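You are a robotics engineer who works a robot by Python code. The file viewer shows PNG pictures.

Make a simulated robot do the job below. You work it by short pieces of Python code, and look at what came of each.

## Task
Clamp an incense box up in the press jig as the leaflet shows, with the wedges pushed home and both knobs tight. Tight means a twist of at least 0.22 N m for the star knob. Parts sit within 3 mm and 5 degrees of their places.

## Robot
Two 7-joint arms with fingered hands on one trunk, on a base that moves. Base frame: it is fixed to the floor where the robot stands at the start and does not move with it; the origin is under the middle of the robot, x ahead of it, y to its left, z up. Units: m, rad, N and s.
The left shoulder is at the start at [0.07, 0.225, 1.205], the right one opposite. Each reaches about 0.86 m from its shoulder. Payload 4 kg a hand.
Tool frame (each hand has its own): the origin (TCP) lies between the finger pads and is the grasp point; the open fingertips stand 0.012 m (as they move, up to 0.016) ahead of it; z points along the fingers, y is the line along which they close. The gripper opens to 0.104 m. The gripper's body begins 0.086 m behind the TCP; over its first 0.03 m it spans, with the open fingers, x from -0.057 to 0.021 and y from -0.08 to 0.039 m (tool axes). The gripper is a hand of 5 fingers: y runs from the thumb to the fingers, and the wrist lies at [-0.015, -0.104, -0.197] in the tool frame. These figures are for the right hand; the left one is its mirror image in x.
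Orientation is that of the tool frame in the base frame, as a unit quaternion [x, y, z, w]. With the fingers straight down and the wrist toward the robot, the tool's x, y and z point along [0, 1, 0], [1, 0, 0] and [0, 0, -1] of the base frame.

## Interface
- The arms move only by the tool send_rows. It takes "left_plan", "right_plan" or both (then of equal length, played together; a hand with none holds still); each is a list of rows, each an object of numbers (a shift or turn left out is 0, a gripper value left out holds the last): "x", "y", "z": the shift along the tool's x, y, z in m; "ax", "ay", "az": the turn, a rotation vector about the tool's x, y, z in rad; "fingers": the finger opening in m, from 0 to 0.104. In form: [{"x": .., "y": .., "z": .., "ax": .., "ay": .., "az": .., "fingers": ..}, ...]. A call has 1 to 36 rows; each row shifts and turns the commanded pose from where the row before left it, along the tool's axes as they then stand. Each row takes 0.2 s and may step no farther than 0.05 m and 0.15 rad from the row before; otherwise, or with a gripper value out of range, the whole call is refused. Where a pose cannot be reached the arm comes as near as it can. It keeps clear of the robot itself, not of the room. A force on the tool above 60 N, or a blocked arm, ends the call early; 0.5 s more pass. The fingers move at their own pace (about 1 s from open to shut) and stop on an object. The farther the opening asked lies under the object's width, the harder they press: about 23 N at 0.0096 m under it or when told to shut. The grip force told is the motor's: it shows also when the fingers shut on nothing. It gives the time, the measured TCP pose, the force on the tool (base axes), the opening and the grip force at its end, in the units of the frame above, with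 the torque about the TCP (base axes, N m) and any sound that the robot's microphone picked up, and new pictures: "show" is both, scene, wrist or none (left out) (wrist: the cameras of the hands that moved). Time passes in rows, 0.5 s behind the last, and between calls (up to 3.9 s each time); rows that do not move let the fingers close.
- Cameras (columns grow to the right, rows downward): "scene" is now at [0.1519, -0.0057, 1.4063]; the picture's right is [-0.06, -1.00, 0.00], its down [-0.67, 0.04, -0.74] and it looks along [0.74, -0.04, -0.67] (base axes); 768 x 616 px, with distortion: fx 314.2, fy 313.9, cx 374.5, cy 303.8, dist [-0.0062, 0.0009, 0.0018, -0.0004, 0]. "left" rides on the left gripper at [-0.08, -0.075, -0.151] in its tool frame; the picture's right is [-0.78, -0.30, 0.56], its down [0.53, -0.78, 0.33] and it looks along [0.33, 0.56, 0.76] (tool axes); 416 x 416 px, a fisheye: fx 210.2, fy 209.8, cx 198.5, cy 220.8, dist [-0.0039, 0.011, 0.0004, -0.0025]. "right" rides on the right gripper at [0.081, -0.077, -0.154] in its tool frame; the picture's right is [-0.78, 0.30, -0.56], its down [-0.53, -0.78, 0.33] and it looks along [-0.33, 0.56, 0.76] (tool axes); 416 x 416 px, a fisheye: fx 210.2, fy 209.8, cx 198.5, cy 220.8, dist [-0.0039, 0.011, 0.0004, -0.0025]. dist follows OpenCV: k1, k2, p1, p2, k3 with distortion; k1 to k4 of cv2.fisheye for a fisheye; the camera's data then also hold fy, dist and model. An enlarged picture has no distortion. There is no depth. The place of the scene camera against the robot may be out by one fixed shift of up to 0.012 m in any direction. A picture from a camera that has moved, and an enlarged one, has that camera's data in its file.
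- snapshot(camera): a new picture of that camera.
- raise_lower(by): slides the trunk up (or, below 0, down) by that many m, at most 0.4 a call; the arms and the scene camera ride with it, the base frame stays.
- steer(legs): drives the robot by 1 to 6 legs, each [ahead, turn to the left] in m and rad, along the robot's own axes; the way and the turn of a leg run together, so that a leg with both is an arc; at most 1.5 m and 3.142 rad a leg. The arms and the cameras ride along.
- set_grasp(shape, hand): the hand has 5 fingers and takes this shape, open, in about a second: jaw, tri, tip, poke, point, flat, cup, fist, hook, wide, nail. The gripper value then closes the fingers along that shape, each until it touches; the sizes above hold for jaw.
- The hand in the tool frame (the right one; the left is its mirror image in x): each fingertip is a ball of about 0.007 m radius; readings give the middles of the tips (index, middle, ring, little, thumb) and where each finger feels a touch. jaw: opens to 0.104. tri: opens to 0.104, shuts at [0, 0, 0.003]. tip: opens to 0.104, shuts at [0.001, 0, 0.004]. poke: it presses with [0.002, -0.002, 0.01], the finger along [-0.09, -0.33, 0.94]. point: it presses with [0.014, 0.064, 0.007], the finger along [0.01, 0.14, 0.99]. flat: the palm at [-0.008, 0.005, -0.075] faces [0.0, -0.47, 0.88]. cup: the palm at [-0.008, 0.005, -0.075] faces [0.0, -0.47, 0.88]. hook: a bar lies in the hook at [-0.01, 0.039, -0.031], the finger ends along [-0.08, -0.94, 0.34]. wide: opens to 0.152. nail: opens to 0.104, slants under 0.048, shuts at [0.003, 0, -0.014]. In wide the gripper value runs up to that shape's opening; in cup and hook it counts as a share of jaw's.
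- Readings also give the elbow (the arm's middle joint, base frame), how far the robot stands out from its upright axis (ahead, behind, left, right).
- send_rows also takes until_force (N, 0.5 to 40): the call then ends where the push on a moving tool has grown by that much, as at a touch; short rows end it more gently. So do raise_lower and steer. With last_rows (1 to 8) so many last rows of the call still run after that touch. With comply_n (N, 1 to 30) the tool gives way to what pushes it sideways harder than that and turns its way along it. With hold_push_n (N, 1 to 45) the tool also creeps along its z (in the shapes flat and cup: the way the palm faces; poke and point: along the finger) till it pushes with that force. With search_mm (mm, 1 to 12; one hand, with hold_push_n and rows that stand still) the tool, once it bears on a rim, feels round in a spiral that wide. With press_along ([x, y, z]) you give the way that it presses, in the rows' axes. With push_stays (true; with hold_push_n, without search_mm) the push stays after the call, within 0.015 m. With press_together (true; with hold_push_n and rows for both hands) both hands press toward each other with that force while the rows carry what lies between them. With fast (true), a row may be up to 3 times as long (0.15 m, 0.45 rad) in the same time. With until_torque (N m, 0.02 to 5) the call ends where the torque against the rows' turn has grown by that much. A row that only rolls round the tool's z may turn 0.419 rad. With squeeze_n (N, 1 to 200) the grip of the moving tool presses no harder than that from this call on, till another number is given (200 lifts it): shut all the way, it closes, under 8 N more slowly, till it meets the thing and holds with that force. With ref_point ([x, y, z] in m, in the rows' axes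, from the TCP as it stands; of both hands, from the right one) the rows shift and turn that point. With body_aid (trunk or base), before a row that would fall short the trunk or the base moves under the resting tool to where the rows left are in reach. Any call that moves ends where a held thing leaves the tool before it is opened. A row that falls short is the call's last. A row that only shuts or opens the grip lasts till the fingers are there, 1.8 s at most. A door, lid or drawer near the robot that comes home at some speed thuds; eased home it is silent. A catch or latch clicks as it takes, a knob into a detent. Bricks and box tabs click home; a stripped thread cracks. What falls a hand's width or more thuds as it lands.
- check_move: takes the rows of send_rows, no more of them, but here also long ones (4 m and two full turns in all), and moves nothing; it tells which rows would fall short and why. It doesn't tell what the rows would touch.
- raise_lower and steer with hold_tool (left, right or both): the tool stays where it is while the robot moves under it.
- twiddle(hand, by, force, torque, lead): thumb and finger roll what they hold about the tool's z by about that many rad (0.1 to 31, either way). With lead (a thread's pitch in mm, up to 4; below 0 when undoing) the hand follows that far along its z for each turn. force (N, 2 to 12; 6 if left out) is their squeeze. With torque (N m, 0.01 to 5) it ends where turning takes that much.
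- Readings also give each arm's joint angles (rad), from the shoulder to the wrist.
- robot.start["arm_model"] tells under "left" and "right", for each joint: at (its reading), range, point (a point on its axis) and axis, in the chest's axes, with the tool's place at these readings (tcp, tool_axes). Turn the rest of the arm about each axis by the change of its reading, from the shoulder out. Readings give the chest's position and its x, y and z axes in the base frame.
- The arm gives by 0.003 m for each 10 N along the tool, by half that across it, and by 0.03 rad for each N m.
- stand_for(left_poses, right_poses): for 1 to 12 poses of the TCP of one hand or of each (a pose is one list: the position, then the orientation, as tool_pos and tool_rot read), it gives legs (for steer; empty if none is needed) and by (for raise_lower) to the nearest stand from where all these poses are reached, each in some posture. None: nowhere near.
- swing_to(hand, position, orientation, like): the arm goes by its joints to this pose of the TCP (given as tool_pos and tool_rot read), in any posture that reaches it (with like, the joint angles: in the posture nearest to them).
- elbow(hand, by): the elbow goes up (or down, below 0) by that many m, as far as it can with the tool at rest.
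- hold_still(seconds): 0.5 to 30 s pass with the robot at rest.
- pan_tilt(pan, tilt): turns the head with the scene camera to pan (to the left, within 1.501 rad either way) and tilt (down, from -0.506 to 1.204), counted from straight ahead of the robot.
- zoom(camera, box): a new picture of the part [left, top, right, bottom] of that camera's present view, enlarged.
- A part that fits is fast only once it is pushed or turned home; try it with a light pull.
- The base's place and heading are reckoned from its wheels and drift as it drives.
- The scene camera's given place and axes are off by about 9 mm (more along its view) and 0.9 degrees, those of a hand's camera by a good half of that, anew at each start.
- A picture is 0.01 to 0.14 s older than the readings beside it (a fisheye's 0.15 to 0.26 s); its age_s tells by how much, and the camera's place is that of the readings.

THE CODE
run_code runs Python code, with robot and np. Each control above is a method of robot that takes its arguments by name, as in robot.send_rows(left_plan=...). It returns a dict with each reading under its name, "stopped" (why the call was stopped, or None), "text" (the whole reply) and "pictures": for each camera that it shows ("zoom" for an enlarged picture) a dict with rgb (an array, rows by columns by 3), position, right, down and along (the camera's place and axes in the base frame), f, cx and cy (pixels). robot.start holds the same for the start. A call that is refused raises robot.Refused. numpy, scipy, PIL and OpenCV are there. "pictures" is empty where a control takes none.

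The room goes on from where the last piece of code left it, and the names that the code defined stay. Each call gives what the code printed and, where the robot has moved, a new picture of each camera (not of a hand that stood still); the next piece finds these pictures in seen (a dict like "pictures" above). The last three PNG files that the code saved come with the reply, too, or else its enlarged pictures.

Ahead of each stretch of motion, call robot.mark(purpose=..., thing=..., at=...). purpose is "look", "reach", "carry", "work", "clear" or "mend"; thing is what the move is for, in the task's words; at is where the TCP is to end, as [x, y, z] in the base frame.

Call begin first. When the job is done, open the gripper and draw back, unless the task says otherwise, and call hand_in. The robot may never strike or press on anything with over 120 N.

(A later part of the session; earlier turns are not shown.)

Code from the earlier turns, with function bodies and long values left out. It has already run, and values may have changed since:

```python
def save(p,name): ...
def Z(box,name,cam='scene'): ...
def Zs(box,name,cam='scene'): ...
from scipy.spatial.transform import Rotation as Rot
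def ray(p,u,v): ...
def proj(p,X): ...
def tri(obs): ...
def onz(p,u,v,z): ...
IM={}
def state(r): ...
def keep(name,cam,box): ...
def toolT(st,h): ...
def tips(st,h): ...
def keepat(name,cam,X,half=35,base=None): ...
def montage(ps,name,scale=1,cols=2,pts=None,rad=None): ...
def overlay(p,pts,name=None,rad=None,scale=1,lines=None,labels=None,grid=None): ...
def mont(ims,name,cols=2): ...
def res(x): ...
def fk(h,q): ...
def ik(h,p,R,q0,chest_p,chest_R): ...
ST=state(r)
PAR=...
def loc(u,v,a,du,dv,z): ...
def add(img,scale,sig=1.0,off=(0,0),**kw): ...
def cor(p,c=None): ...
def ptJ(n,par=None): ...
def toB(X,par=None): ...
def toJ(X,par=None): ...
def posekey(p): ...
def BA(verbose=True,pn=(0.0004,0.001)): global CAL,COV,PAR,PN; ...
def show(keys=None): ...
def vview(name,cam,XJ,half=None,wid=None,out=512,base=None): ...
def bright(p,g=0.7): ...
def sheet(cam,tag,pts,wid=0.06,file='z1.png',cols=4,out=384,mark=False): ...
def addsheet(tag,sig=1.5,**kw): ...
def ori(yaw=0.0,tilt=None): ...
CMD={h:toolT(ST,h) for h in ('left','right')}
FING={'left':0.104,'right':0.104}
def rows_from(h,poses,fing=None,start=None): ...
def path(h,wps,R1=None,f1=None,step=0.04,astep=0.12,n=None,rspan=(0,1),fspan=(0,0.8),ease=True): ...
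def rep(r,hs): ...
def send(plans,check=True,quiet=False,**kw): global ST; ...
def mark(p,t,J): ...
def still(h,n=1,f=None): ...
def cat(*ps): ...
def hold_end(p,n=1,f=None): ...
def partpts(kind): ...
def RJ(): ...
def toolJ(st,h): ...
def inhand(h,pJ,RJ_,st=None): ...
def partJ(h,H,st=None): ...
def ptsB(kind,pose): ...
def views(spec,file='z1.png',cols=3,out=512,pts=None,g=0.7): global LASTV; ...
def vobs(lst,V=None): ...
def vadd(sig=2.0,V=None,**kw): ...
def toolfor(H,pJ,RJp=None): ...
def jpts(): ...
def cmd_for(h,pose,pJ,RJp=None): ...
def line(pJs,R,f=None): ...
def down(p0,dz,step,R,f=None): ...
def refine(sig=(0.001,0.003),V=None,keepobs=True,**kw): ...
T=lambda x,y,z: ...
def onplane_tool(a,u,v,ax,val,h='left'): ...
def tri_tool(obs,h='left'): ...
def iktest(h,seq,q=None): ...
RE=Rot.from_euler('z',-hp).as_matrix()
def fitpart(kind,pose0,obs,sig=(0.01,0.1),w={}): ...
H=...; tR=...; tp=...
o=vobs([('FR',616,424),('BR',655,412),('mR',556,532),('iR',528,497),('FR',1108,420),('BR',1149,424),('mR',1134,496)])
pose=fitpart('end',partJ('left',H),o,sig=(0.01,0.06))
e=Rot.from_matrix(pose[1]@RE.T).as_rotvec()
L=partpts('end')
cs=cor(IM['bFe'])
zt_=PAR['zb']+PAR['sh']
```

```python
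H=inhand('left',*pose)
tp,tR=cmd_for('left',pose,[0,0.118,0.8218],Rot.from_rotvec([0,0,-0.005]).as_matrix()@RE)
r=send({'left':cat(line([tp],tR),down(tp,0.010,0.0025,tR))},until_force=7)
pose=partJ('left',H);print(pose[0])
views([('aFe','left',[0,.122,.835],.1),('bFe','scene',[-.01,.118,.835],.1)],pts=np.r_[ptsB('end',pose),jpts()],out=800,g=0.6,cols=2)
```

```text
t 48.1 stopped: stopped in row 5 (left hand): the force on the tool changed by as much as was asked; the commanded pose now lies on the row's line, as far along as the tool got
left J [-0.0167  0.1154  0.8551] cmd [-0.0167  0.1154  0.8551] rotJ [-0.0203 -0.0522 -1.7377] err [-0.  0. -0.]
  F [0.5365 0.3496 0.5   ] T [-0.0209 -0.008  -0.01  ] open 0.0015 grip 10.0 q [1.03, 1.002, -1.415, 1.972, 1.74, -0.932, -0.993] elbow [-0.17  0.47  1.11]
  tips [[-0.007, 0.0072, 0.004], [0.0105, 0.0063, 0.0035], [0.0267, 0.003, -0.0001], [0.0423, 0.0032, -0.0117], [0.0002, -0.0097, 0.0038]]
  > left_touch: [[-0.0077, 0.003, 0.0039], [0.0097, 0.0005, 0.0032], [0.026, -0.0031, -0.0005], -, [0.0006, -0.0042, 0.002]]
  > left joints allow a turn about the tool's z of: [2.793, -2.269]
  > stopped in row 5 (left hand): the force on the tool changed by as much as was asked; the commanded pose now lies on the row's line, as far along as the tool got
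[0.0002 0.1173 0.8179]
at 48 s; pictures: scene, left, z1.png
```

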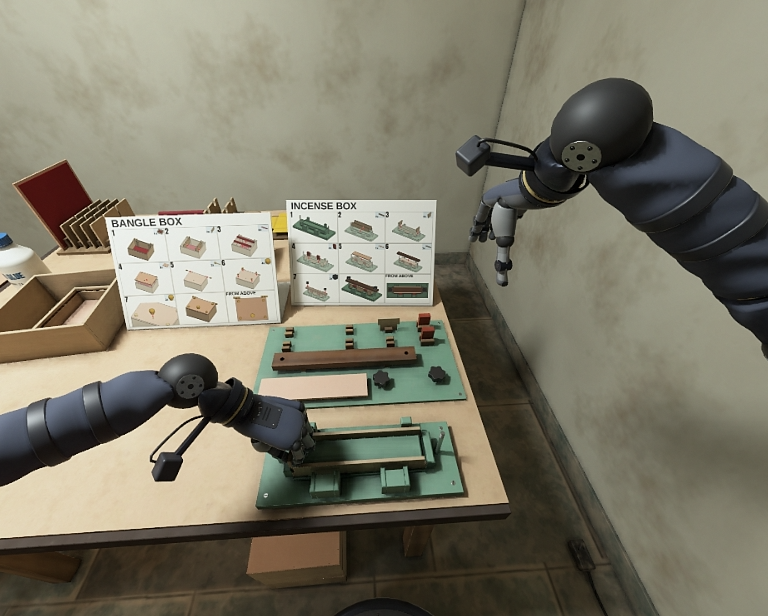

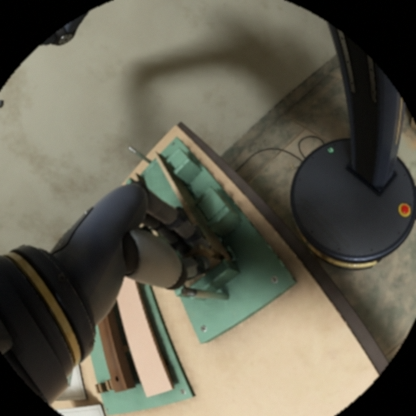

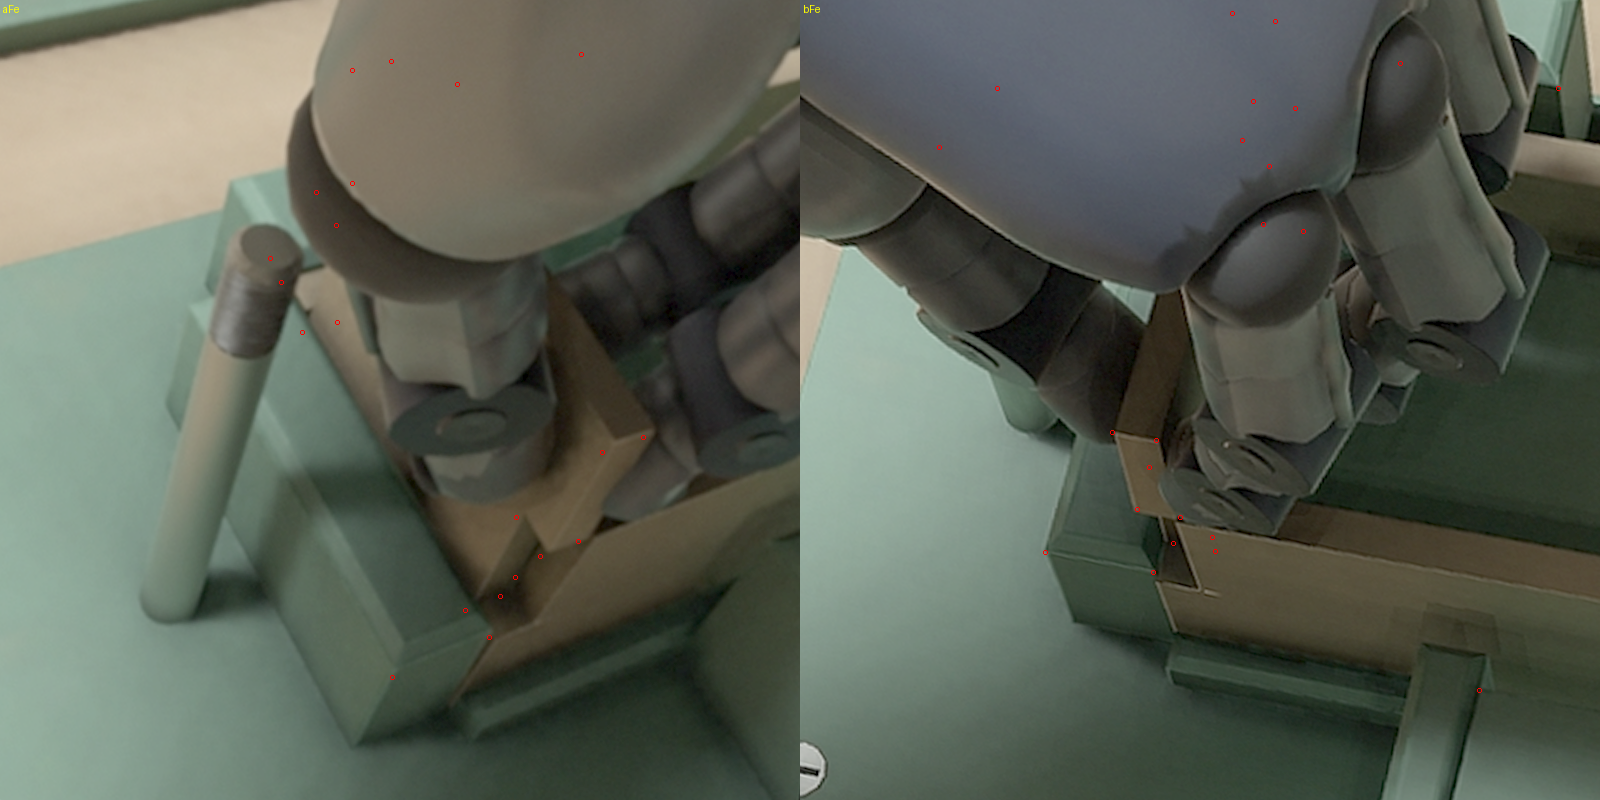

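```python
refine(rodL=(268,246),eoL=(403,670),eiL=(493,633),eoL_=(1047,552),eiL_=(1155,574),wRoL_=(1483,690),piL=(1560,88),eobL=(356,746),keepobs=False)
o=vobs([('FR',613,441),('BR',653,430),('mR',551,552),('iR',526,515),('FR',1116,434),('BR',1158,439),('mR',1136,511)])
pose=fitpart('end',partJ('left',H),o,sig=(0.01,0.06));e=Rot.from_matrix(pose[1]@RE.T).as_rotvec();print(e)
print({k:(pose[0]+pose[1]@L[k]).round(4) for k in L})
cs=cor(IM['bFe']);print('front side top-left',toJ(onz(cs,1177-800,523,zt_)),'step',toJ(onz(cs,1157-800,582,PAR['zb']+PAR['sh2'])))
print(toJ(tips(ST,'left')))
views([('aGe','left',[-.024,.112,.84],.045),('bGe','scene',[-.022,.112,.84],.045),('bGr','scene',[-.022,-.112,.83],.045)],out=640,g=0.45,cols=3)
```

```text
cam left [-0.0003 -0.0001 -0.001   0.0031 -0.0003 -0.0007] res [ 2.   0.9 -2.4 -0.1  0.7 -1.6 -0.3  1. ]
cam scene [-0.      0.0001 -0.0001  0.0005  0.0002 -0.0006] res [ 0.1  0.2  0.4 -0.7 -0.5  0.2 -0.   0.2]
part [-0.0014  0.1176  0.8178] rot [-0.0189  0.0324 -1.5851] shift [-0.0016  0.0003 -0.0001  0.0144  0.0255 -0.0054] sd [0.0005 0.0011 0.0005 0.014  0.0129 0.0397]
 res [-0.2  0.4  0.2 -0.8 -0.2  0.2 -0.1 -0.6 -0.4 -0.1  0.2  0.7  0.   0.8]
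[ 0.0086  0.0326 -0.0145]
{'FL': array([0.029 , 0.1196, 0.8625]), 'BL': array([0.0289, 0.1141, 0.8625]), 'mL': array([0.0283, 0.1198, 0.8401]), 'nL': array([0.0282, 0.1143, 0.8401]), 'iL': array([0.0226, 0.1198, 0.8403]), 'bL': array([0.0218, 0.12  , 0.817 ]), 'cL': array([0.0218, 0.1146, 0.817 ]), 'FR': array([-0.0288,  0.1204,  0.8644]), 'BR': array([-0.0289,  0.1149,  0.8644]), 'mR': array([-0.0295,  0.1206,  0.842 ]), 'nR': array([-0.0296,  0.1151,  0.842 ]), 'iR': array([-0.0238,  0.1205,  0.8418]), 'bR': array([-0.0246,  0.1207,  0.8186]), 'cR': array([-0.0247,  0.1152,  0.8185])}
front side top-left [-0.0303  0.115   0.8436] step [-0.0295  0.1208  0.8205]
[[-0.0247  0.1093  0.8513]
 [-0.0073  0.1073  0.8521]
 [ 0.0092  0.108   0.856 ]
 [ 0.0243  0.1058  0.8679]
 [-0.0148  0.1247  0.8509]]
at 48 s; pictures: z1.png
```

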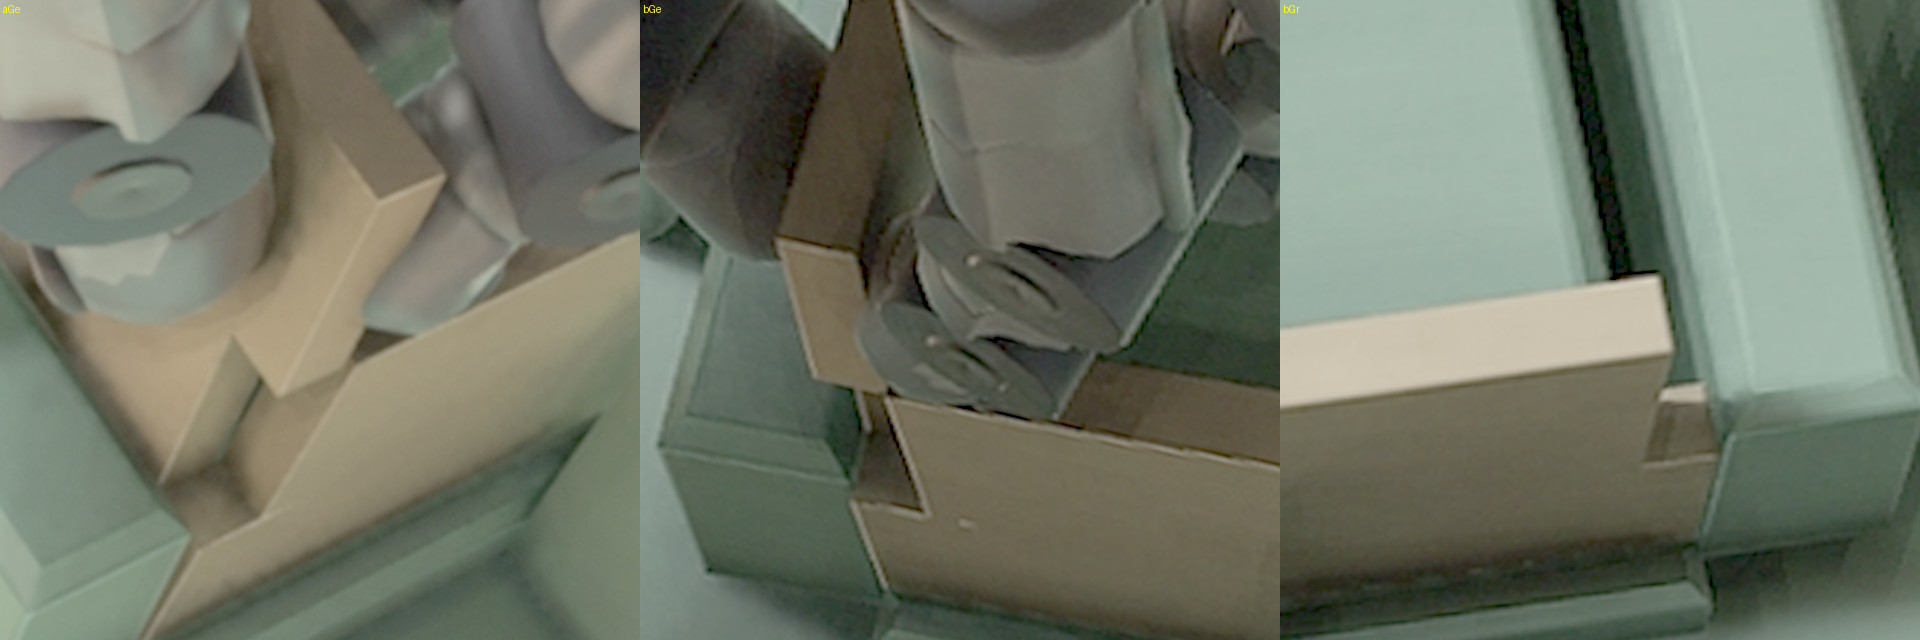

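```python
c=toJ(CMD['left'][0])
r=send({'left':cat(line([c+[0.0012,0,0]],CMD['left'][1]),line([c+[0.0012,0,0.0005]],CMD['left'][1],0.013),line([c+[0.0012,0,0.0005]],CMD['left'][1]))})
pose=(np.array([0,0.1177,PAR['zb']]),RE)
views([('aFe','left',[0,.122,.835],.1),('bFe','scene',[-.01,.118,.835],.1)],pts=np.r_[ptsB('end',pose),jpts()],out=800,g=0.6,cols=2)
```

```text
t 49.8 stopped: None
left J [-0.016   0.1164  0.8555] cmd [-0.0155  0.1154  0.8556] rotJ [-0.0203 -0.0522 -1.7377] err [-0.  0. -0.]
  F [ 0.1578  0.5875 -0.6   ] T [ 0.009  -0.0109  0.    ] open 0.0125 grip 0.1 q [1.03, 1.0, -1.415, 1.967, 1.742, -0.934, -0.997] elbow [-0.17  0.47  1.11]
  tips [[-0.0061, 0.0135, 0.0037], [0.0116, 0.0127, 0.0029], [0.0272, 0.0138, 0.0008], [0.0421, 0.0169, -0.0115], [-0.0013, -0.0145, 0.0027]]
  > left joints allow a turn about the tool's z of: [2.793, -2.269]
at 50 s; pictures: scene, left, z1.png
```

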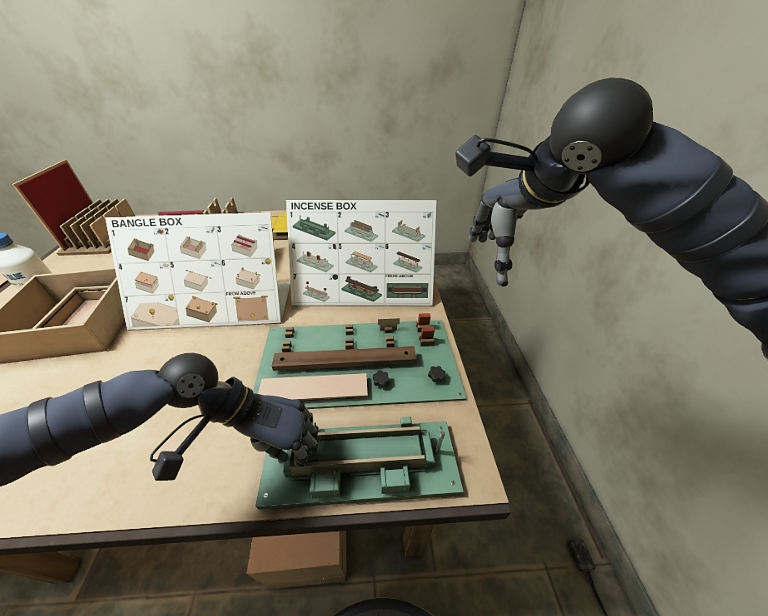

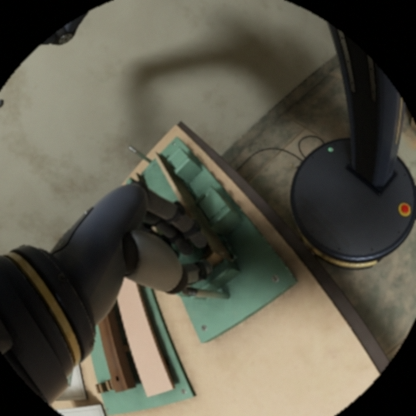

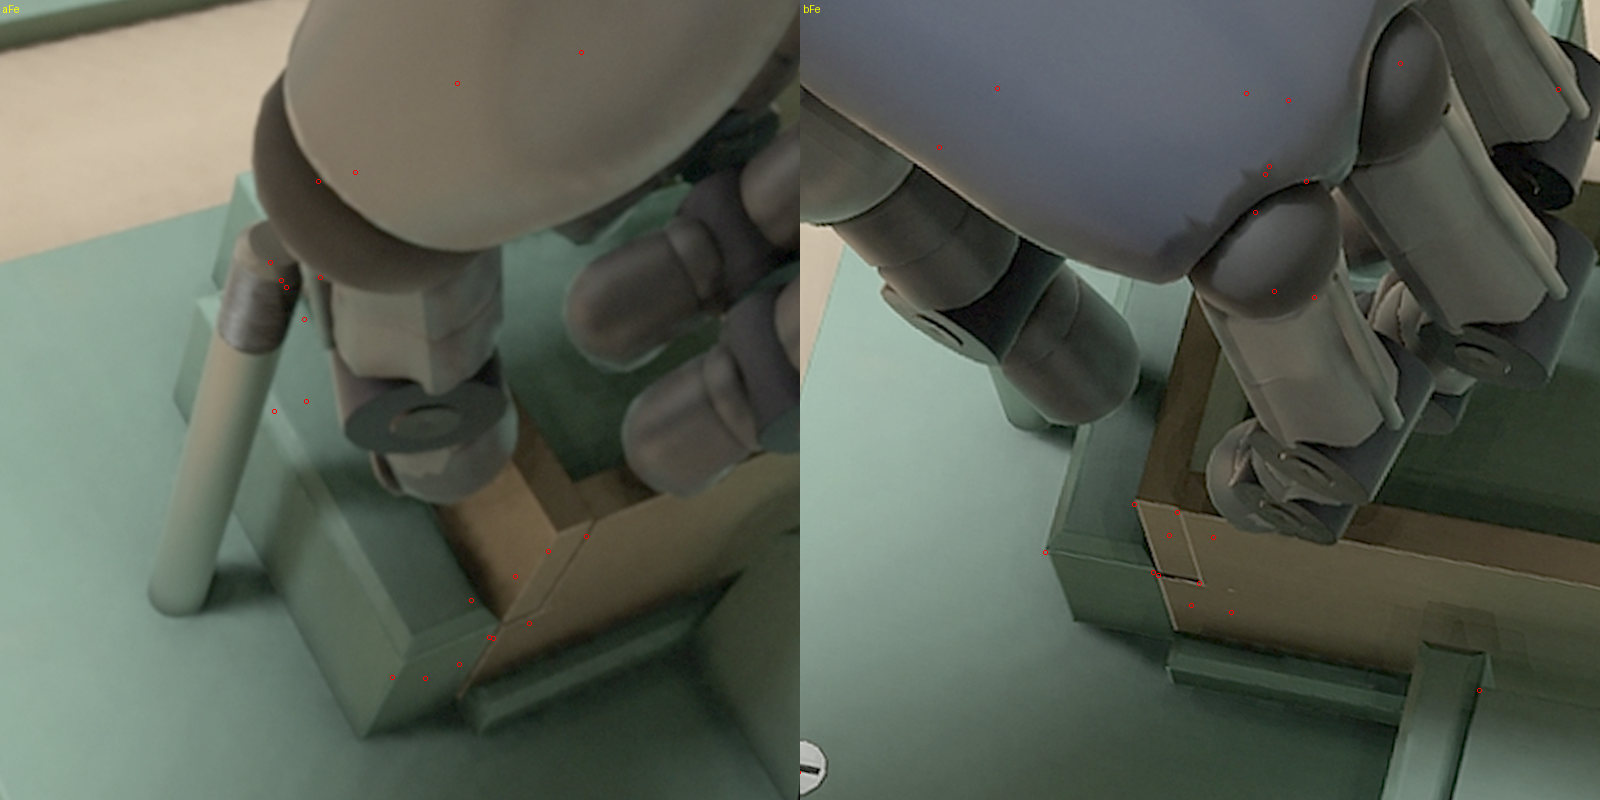

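```python
c=toJ(CMD['left'][0])
mark('clear','first end piece',[0.08,0.26,0.94])
r=send({'left':line([c+[0,0,0.012],c+[0,0,0.032]],CMD['left'][1])},quiet=True)
mark('reach','second end piece',[0.338,-0.1,0.829])
r=robot.set_grasp(shape='tip',hand='right');ST=state(r);print(r['right_fingertips'],r['right_opening']);FING['right']=r['right_opening']
pl=path('left',[c+[0.003,0.01,0.06],[0.08,0.26,0.94]],ori(-1.3),0.08,n=12,fspan=(0.4,1),rspan=(0.2,1))
pr=path('right',[[0.30,-0.12,0.93],[0.338,-0.1004,0.858]],ori(0),0.024)
r=send({'left':pl,'right':pr})
```

```text
[[0.0009, 0.0578, 0.0029], [-0.0084, -0.0045, -0.0461], [-0.0249, -0.0077, -0.0517], [-0.0369, -0.0089, -0.0577], [0.0007, -0.06, 0.0014]] 0.1033
t 54.8 stopped: None
left J [0.08   0.2612 0.941 ] cmd [0.08 0.26 0.94] rotJ [ 0.0043 -0.0048 -1.2999] err [ 0.0005 -0.006   0.0001]
  F [-0.2695  0.3277 -0.2   ] T [ 0.0359 -0.0437  0.03  ] open 0.0811 grip 0.1 q [1.211, 1.211, -1.314, 1.742, 1.932, -1.072, -0.923] elbow [-0.21  0.5   1.16]
  tips [[-0.006, 0.0463, 0.0034], [0.0107, 0.0473, 0.0045], [0.0274, 0.0484, 0.0007], [0.0427, 0.0487, -0.0148], [-0.0004, -0.0482, 0.0038]]
right J [ 0.3376 -0.0991  0.8581] cmd [ 0.338  -0.1004  0.858 ] rotJ [-0.0028  0.0001 -0.001 ] err [-0.0028  0.0001 -0.001 ]
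  F [ 1.0438  0.4005 -0.6   ] T [-0.0151  0.0517  0.01  ] open 0.0218 grip 0.0 q [1.204, 0.12, -1.246, 0.757, -2.438, 0.974, -2.402] elbow [-0.03 -0.27  1.09]
  tips [[0.0005, 0.0187, 0.0036], [-0.0089, -0.0038, -0.0467], [-0.0246, -0.0067, -0.0543], [-0.0362, -0.0079, -0.0608], [-0.0002, -0.0203, 0.0035]]
  > left joints allow a turn about the tool's z of: [2.443, -3.316]
  > right joints allow a turn about the tool's z of: [0.524, -0.349]
at 55 s; pictures: scene, right, left
```

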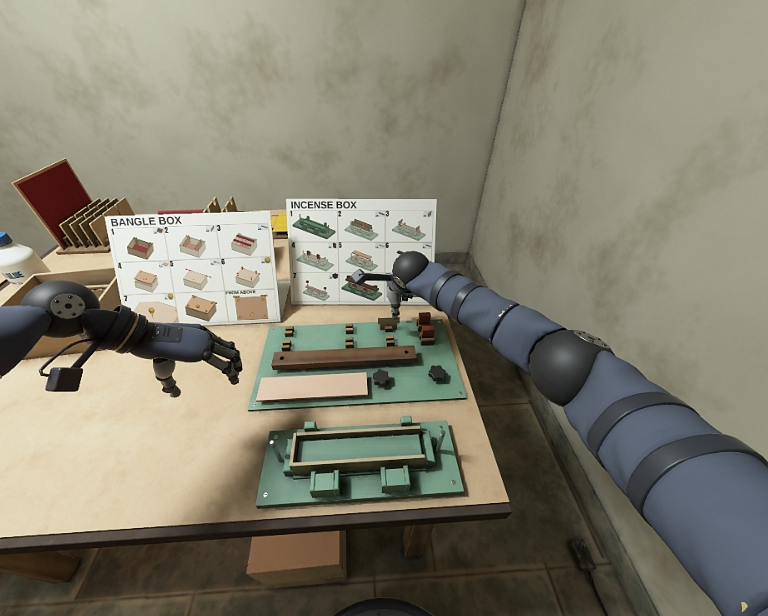

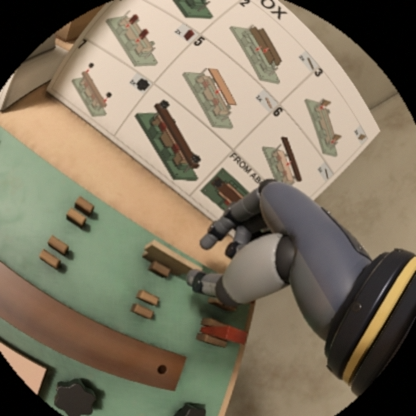

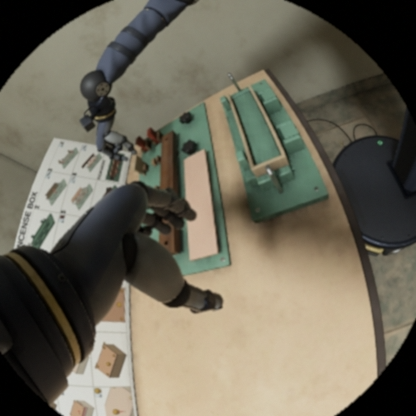

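```python
FITCAM='right'
tr=tips(ST,'right')
EP=['e2FL','e2BL','e2mL','e2FR','holeR','baBR','baFR','plBR','k1','w1FL','w1BL','w1FR','w1BR']
views([('rHe','right',[.336,-.085,.825],.09),('rHw','right',[.286,-.175,.815],.08),('rHb','right',[.229,-.125,.817],.07),('rHp','right',[.178,-.04,.81],.08),('bHe','scene',[.336,-.095,.83],.09),('rHl','right',[.229,.18,.817],.07)],pts=np.r_[toB(np.array([ptJ(n) for n in EP])),tr[[0,4]]],out=640,g=0.7)
```

```text
at 55 s; pictures: z1.png
```

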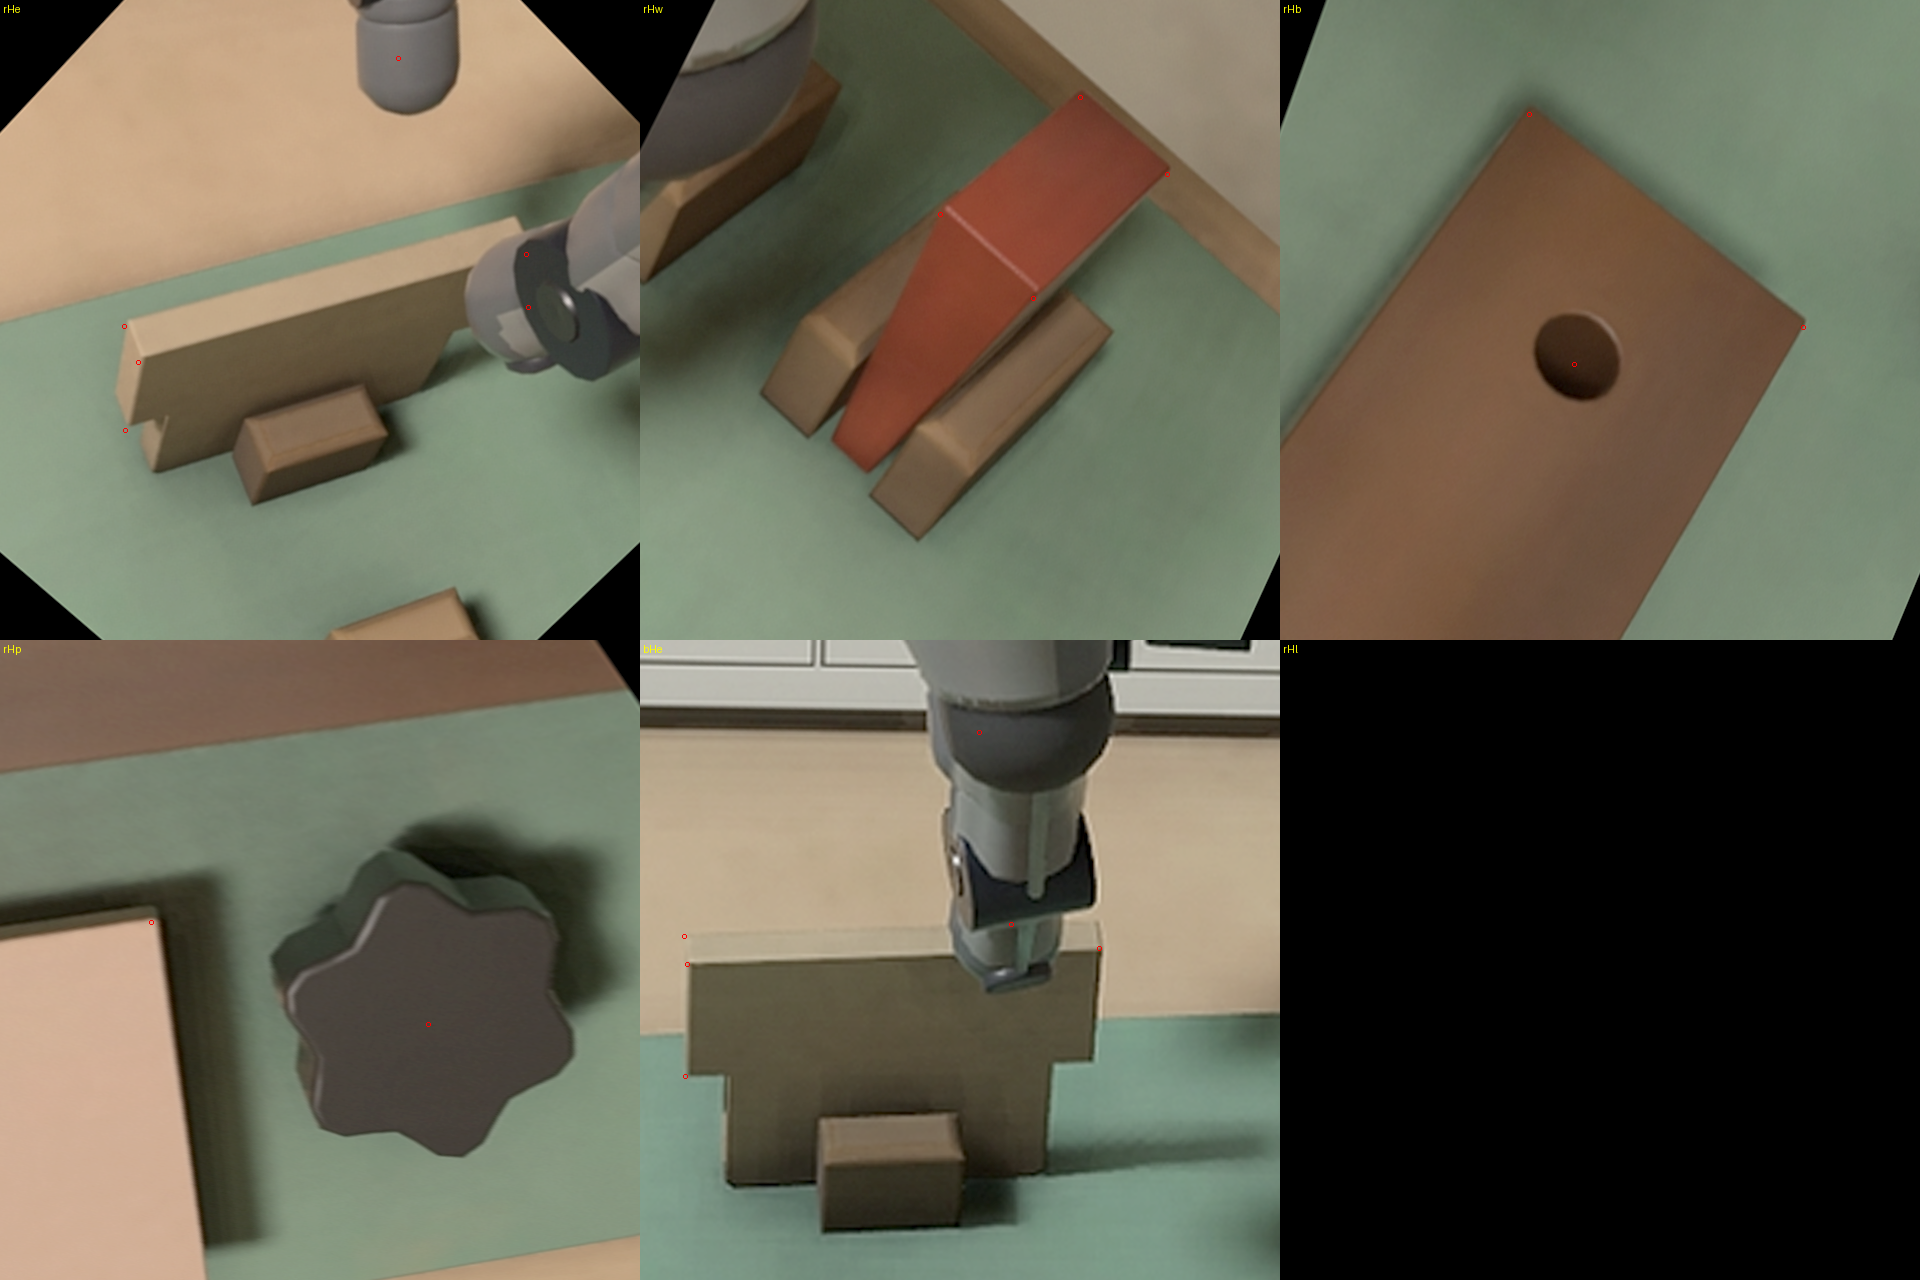

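```python
refine(e2FL=(143,357),e2BL=(128,320),e2BR=(516,216),e2mL=(131,426),w1FL=(1038,291),w1BL=(946,207),w1FR=(1169,168),w1BR=(1081,91),holeR=(1577,357),baBR=(1531,108),baFR=(1805,320),plBR=(159,918),k1=(431,1019))
c=cor(IM['rHw']);print('wedge bottom rear,front',toJ(onz(c,832-640,440,PAR['zt'])),toJ(onz(c,868-640,471,PAR['zt'])),'top',ptJ('w1BL'),ptJ('w1FL'))
print('rack',toJ(onz(c,809-640,437,PAR['zt'])),toJ(onz(c,870-640,495,PAR['zt'])))
p=path('right',[[0.3378,-0.1008,0.831]],None,0.016,step=0.014)
r=send({'right':hold_end(p,1,0.0)},squeeze_n=14)
H=inhand('right',np.array([PAR['e2u'],PAR['e2v'],PAR['zt']]),np.eye(3));print(H)
```

```text
cam right [-0.0002  0.0005 -0.0002  0.0011  0.0018  0.0007] res [ 0.4  0.   0.8  0.4 -0.7  0.5 -0.6 -0.4 -0.5  0.2 -0.9  0.1  0.5  0.   1.  -0.1 -0.3 -0.2 -0.  -0.5 -0.1 -0.  -1.  -0.   1.1  0.5]
wedge bottom rear,front [ 0.2891 -0.166   0.788 ] [ 0.2828 -0.1663  0.788 ] top [ 0.2929 -0.1655  0.8381] [ 0.2786 -0.1654  0.8381]
rack [ 0.2915 -0.1639  0.788 ] [ 0.2803 -0.1638  0.788 ]
t 57.1 stopped: None
right J [ 0.3377 -0.1     0.8311] cmd [ 0.3378 -0.1008  0.831 ] rotJ [ 0.      0.     -0.0067] err [-0.      0.     -0.0067]
  F [0.2961 0.9759 0.1   ] T [-0.0308 -0.007  -0.03  ] open 0.0016 grip 13.9 q [1.176, 0.093, -1.26, 0.681, -2.445, 0.906, -2.407] elbow [-0.03 -0.26  1.08]
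  tips [[0.0068, 0.0065, 0.0038], [-0.0094, -0.004, -0.0533], [-0.0246, -0.0073, -0.0606], [-0.0355, -0.0082, -0.0667], [0.0001, -0.0093, 0.002]]
  > right_touch: [[0.0062, 0.002, 0.0039], -, -, -, [0.0, -0.004, 0.0033]]
  > right joints allow a turn about the tool's z of: [0.524, -0.349]
(array([ 0.0146, -0.0012,  0.0431]), array([[ 0.0067,  1.    ,  0.    ],
       [ 1.    , -0.0067,  0.    ],
       [ 0.    ,  0.    , -1.    ]]))
at 57 s; pictures: scene, right
```

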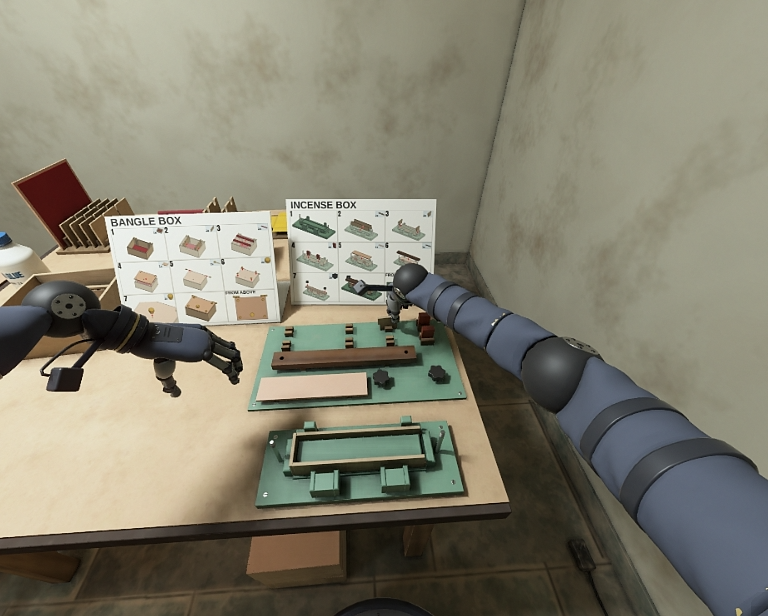

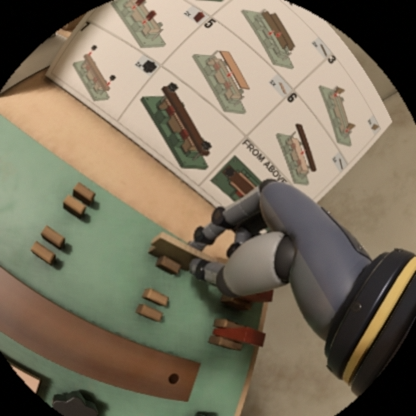

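```python
mark('carry','second end piece',[-0.014,-0.118,0.853])
c=toJ(CMD['right'][0])
r=send({'right':path('right',[c+[0,0,0.035]],step=0.012)})
pose=partJ('right',H)
views([('rIe','right',pose[0]+[0,0,.025],.1),('bIe','scene',pose[0]+[0,0,.025],.1)],pts=ptsB('end',pose),out=800,g=0.7,cols=2)
```

```text
t 58.4 stopped: None
right J [ 0.3383 -0.1003  0.8651] cmd [ 0.3378 -0.1008  0.866 ] rotJ [ 0.0013 -0.0015 -0.0025] err [ 0.0013 -0.0015 -0.0025]
  F [0.8156 0.1214 0.2   ] T [-0.01   0.001 -0.01 ] open 0.0026 grip 13.9 q [1.216, 0.136, -1.257, 0.782, -2.424, 0.99, -2.393] elbow [-0.03 -0.28  1.09]
  tips [[0.0004, 0.006, 0.0038], [-0.0082, -0.002, -0.0591], [-0.0252, -0.0037, -0.066], [-0.0367, -0.0066, -0.071], [0.0052, -0.0073, 0.0012]]
  > right_touch: [[0.0033, 0.0034, 0.0031], -, -, -, [0.0042, -0.003, 0.0025]]
  > right joints allow a turn about the tool's z of: [0.698, -0.349]
at 58 s; pictures: scene, right, z1.png
```

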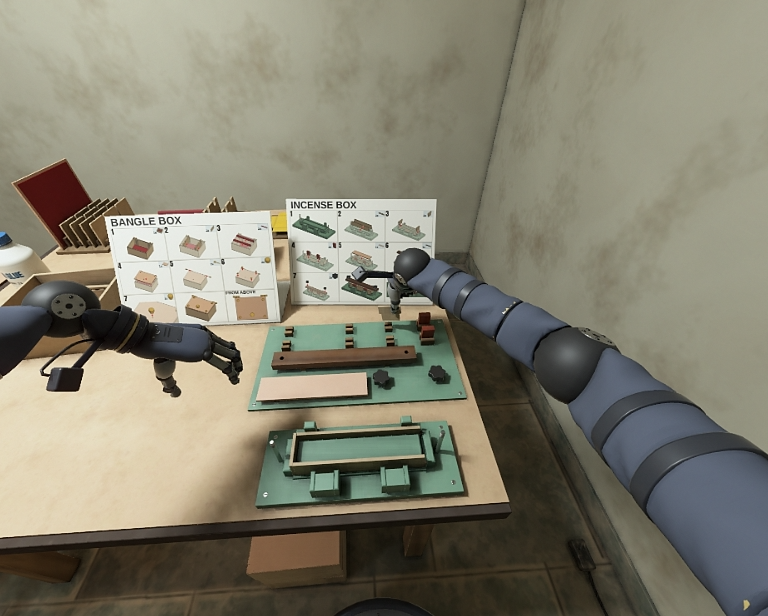

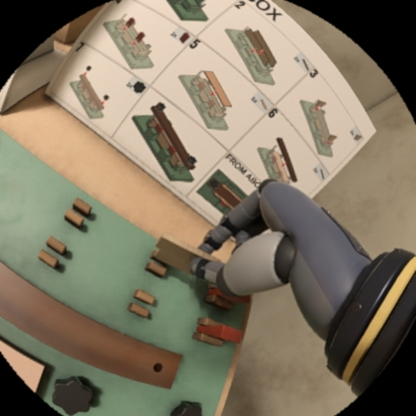

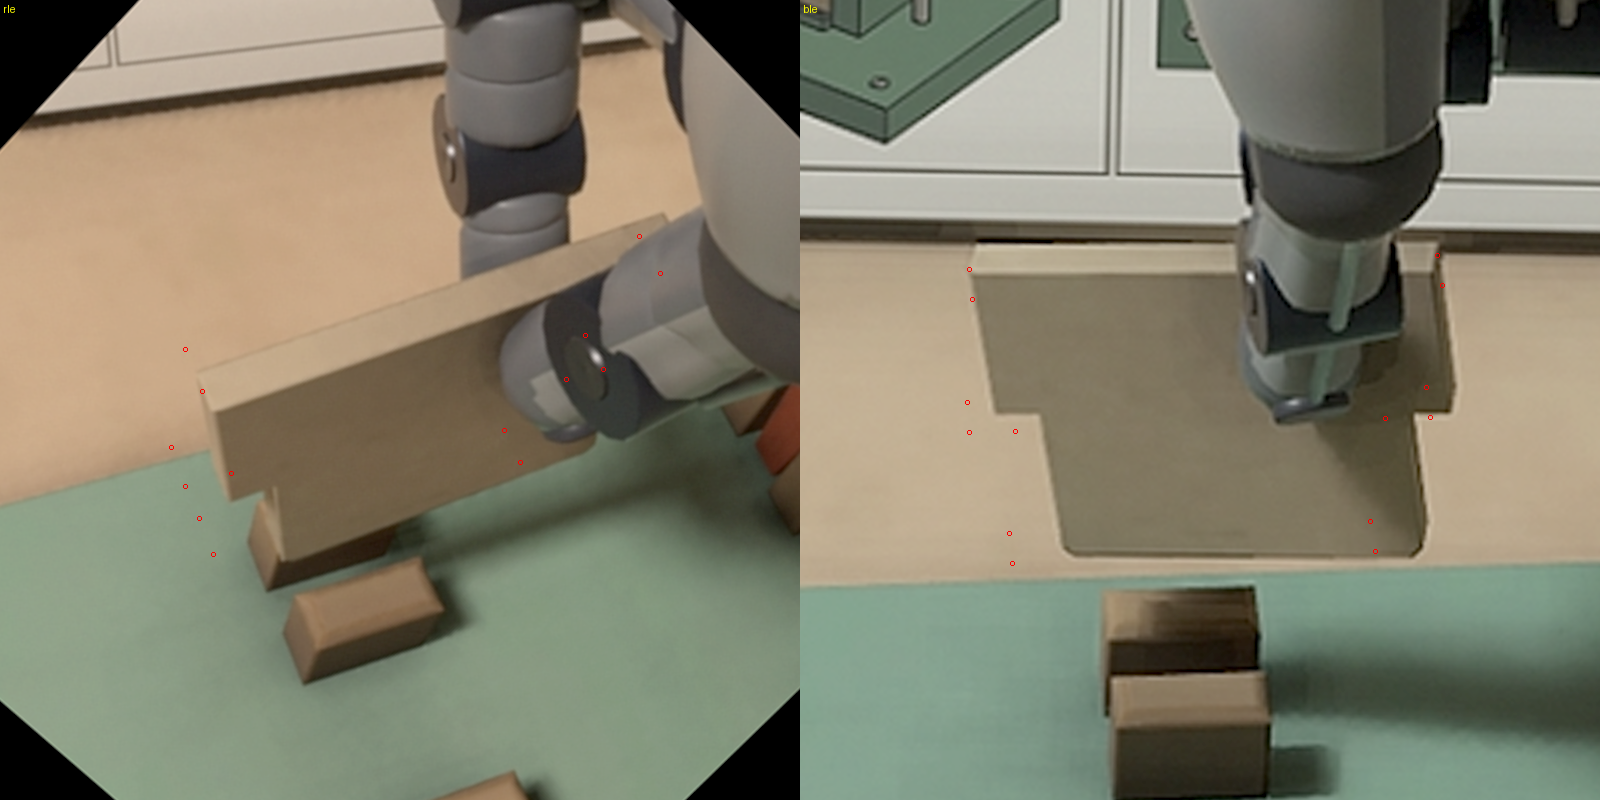

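```python
o=vobs([('FL',214,411),('BL',197,372),('BR',664,213),('mL',231,501),('iL',276,487),('bL',290,562),('FL',972,274),('BL',976,243),('FR',1432,273),('BR',1440,243),('mL',996,413),('iL',1041,414),('mR',1451,412),('iR',1412,412),('bL',1066,556),('bR',1423,557)])
pose=fitpart('end',pose,o,sig=(0.01,0.3));H=inhand('right',*pose);print(H)
for z in (0.85,0.815):
    tp,tR=toolfor(H,[0,-0.1177,z],RE);iktest('right',[([.15,-.118,.9],-.8),(tp.round(4).tolist(),tR)])
```

```text
part [ 0.33   -0.0912  0.8288] rot [-0.1263  0.0645 -0.0443] shift [-0.0072 -0.0056  0.0068 -0.1277  0.0658 -0.0485] sd [0.0004 0.0002 0.0004 0.0061 0.0075 0.0072]
 res [-0.3 -4.   0.4 -5.   8.4  4.  -3.2 -0.6 -2.6 -0.6 -7.5  3.6  0.5  5.9 -0.6  6.6  3.9 -5.   1.3 -4.5 -0.3  6.2 -0.1  4.9  2.4 -4.5  0.7 -3.5 -1.3
  4.6  1.2 -4.5]
(array([ 0.009 , -0.0084,  0.0363]), array([[-0.0458,  0.991 ,  0.1259],
       [ 0.997 ,  0.0374,  0.0682],
       [ 0.0629,  0.1286, -0.9897]]))
right [0.15, -0.118, 0.9] -0.8 [ 1.08  0.32 -1.26  1.64 -2.66  1.96 -1.31] err 0.0 [-0.06 -0.33  1.06] 0.466
right [-0.0133, -0.1242, 0.8854]  [ 1.51  0.2  -1.95  1.94 -1.76  1.96  0.21] err 0.0 [-0.02 -0.3   1.18] 0.396
right [0.15, -0.118, 0.9] -0.8 [ 1.08  0.32 -1.26  1.64 -2.66  1.96 -1.31] err 0.0 [-0.06 -0.33  1.06] 0.466
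right [-0.0133, -0.1242, 0.8504]  [ 1.41  0.2  -1.95  1.88 -1.86  1.96  0.19] err 0.0 [-0.02 -0.3   1.14] 0.409
at 58 s; pictures: none, as the robot has not moved
```

```python
p0=partJ('right',inhand('right',np.array([0.3371,-0.0856,0.822]),np.eye(3)))
fitpart('end',p0,o[:6],sig=(0.003,0.3));fitpart('end',p0,o[6:],sig=(0.003,0.3))
views([('rIe','right',p0[0]+[0,0,.025],.1),('bIe','scene',p0[0]+[0,0,.025],.1)],pts=ptsB('end',pose),out=800,g=0.7,cols=2)
```

```text
part [ 0.3337 -0.0951  0.8236] rot [-0.186   0.0581 -0.011 ] shift [-0.0034 -0.0095  0.0016 -0.186   0.0581 -0.011 ] sd [0.0005 0.0004 0.0009 0.0082 0.009  0.0087]
 res [-0.4  0.3  0.1 -0.  -0.  -0.   0.5  0.2  0.1 -0.6 -0.7  0.2]
part [ 0.336  -0.0924  0.823 ] rot [-0.1576  0.0779 -0.2242] shift [-0.0011 -0.0068  0.001  -0.1576  0.0779 -0.2242] sd [0.0018 0.0003 0.0018 0.0098 0.0162 0.0145]
 res [-0.1 -0.3  0.7  0.7  0.6 -0.6 -0.1  0.   0.1  0.2 -0.1 -0.1  0.1  0.3 -1.5  0.3 -0.3 -0.3  0.3 -0.3]
at 58 s; pictures: z1.png
```

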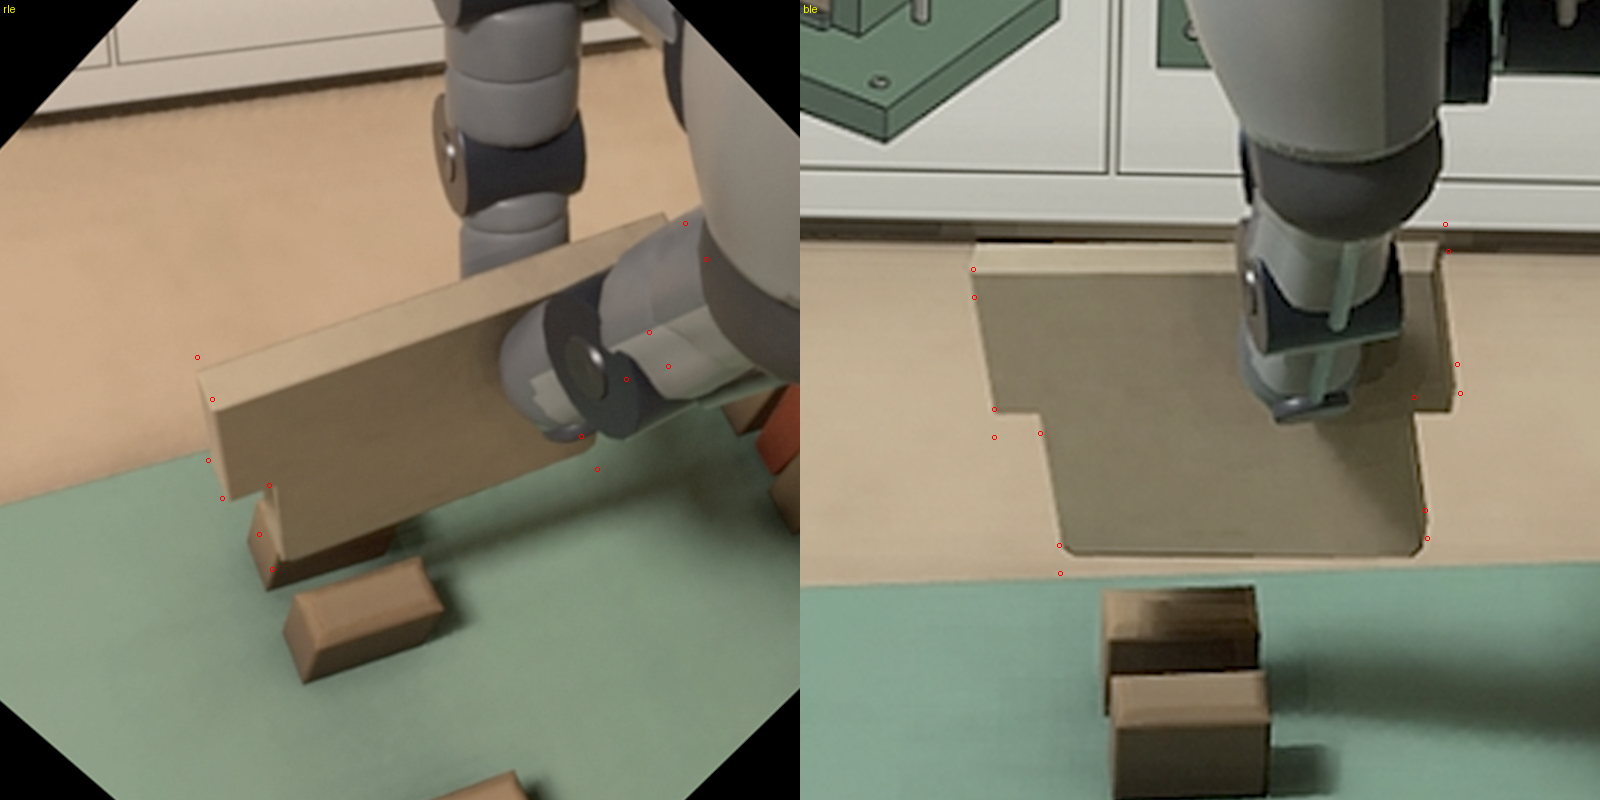

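```python
r=send({'right':still('right',2,0.0)},squeeze_n=5)
views([('rIe','right',p0[0]+[0,0,.025],.1),('bIe','scene',p0[0]+[0,0,.025],.1)],out=800,g=0.7,cols=2)
```

```text
t 59.3 stopped: None
right J [ 0.3383 -0.1002  0.8649] cmd [ 0.3378 -0.1008  0.866 ] rotJ [ 0.0013 -0.0015 -0.0025] err [ 0.0013 -0.0015 -0.0025]
  F [ 0.1117 -0.9152 -0.4   ] T [0.0119 0.0189 0.01  ] open 0.0026 grip 5.9 q [1.216, 0.136, -1.257, 0.782, -2.424, 0.988, -2.395] elbow [-0.03 -0.27  1.1 ]
  tips [[0.0004, 0.0058, 0.004], [-0.0082, -0.002, -0.0591], [-0.0252, -0.0037, -0.066], [-0.0367, -0.0066, -0.071], [0.0029, -0.0079, 0.0035]]
  > right_touch: [[0.0022, 0.0031, 0.0043], -, -, -, [0.0029, -0.0034, 0.0025]]
  > right joints allow a turn about the tool's z of: [0.698, -0.349]
at 59 s; pictures: scene, z1.png
```

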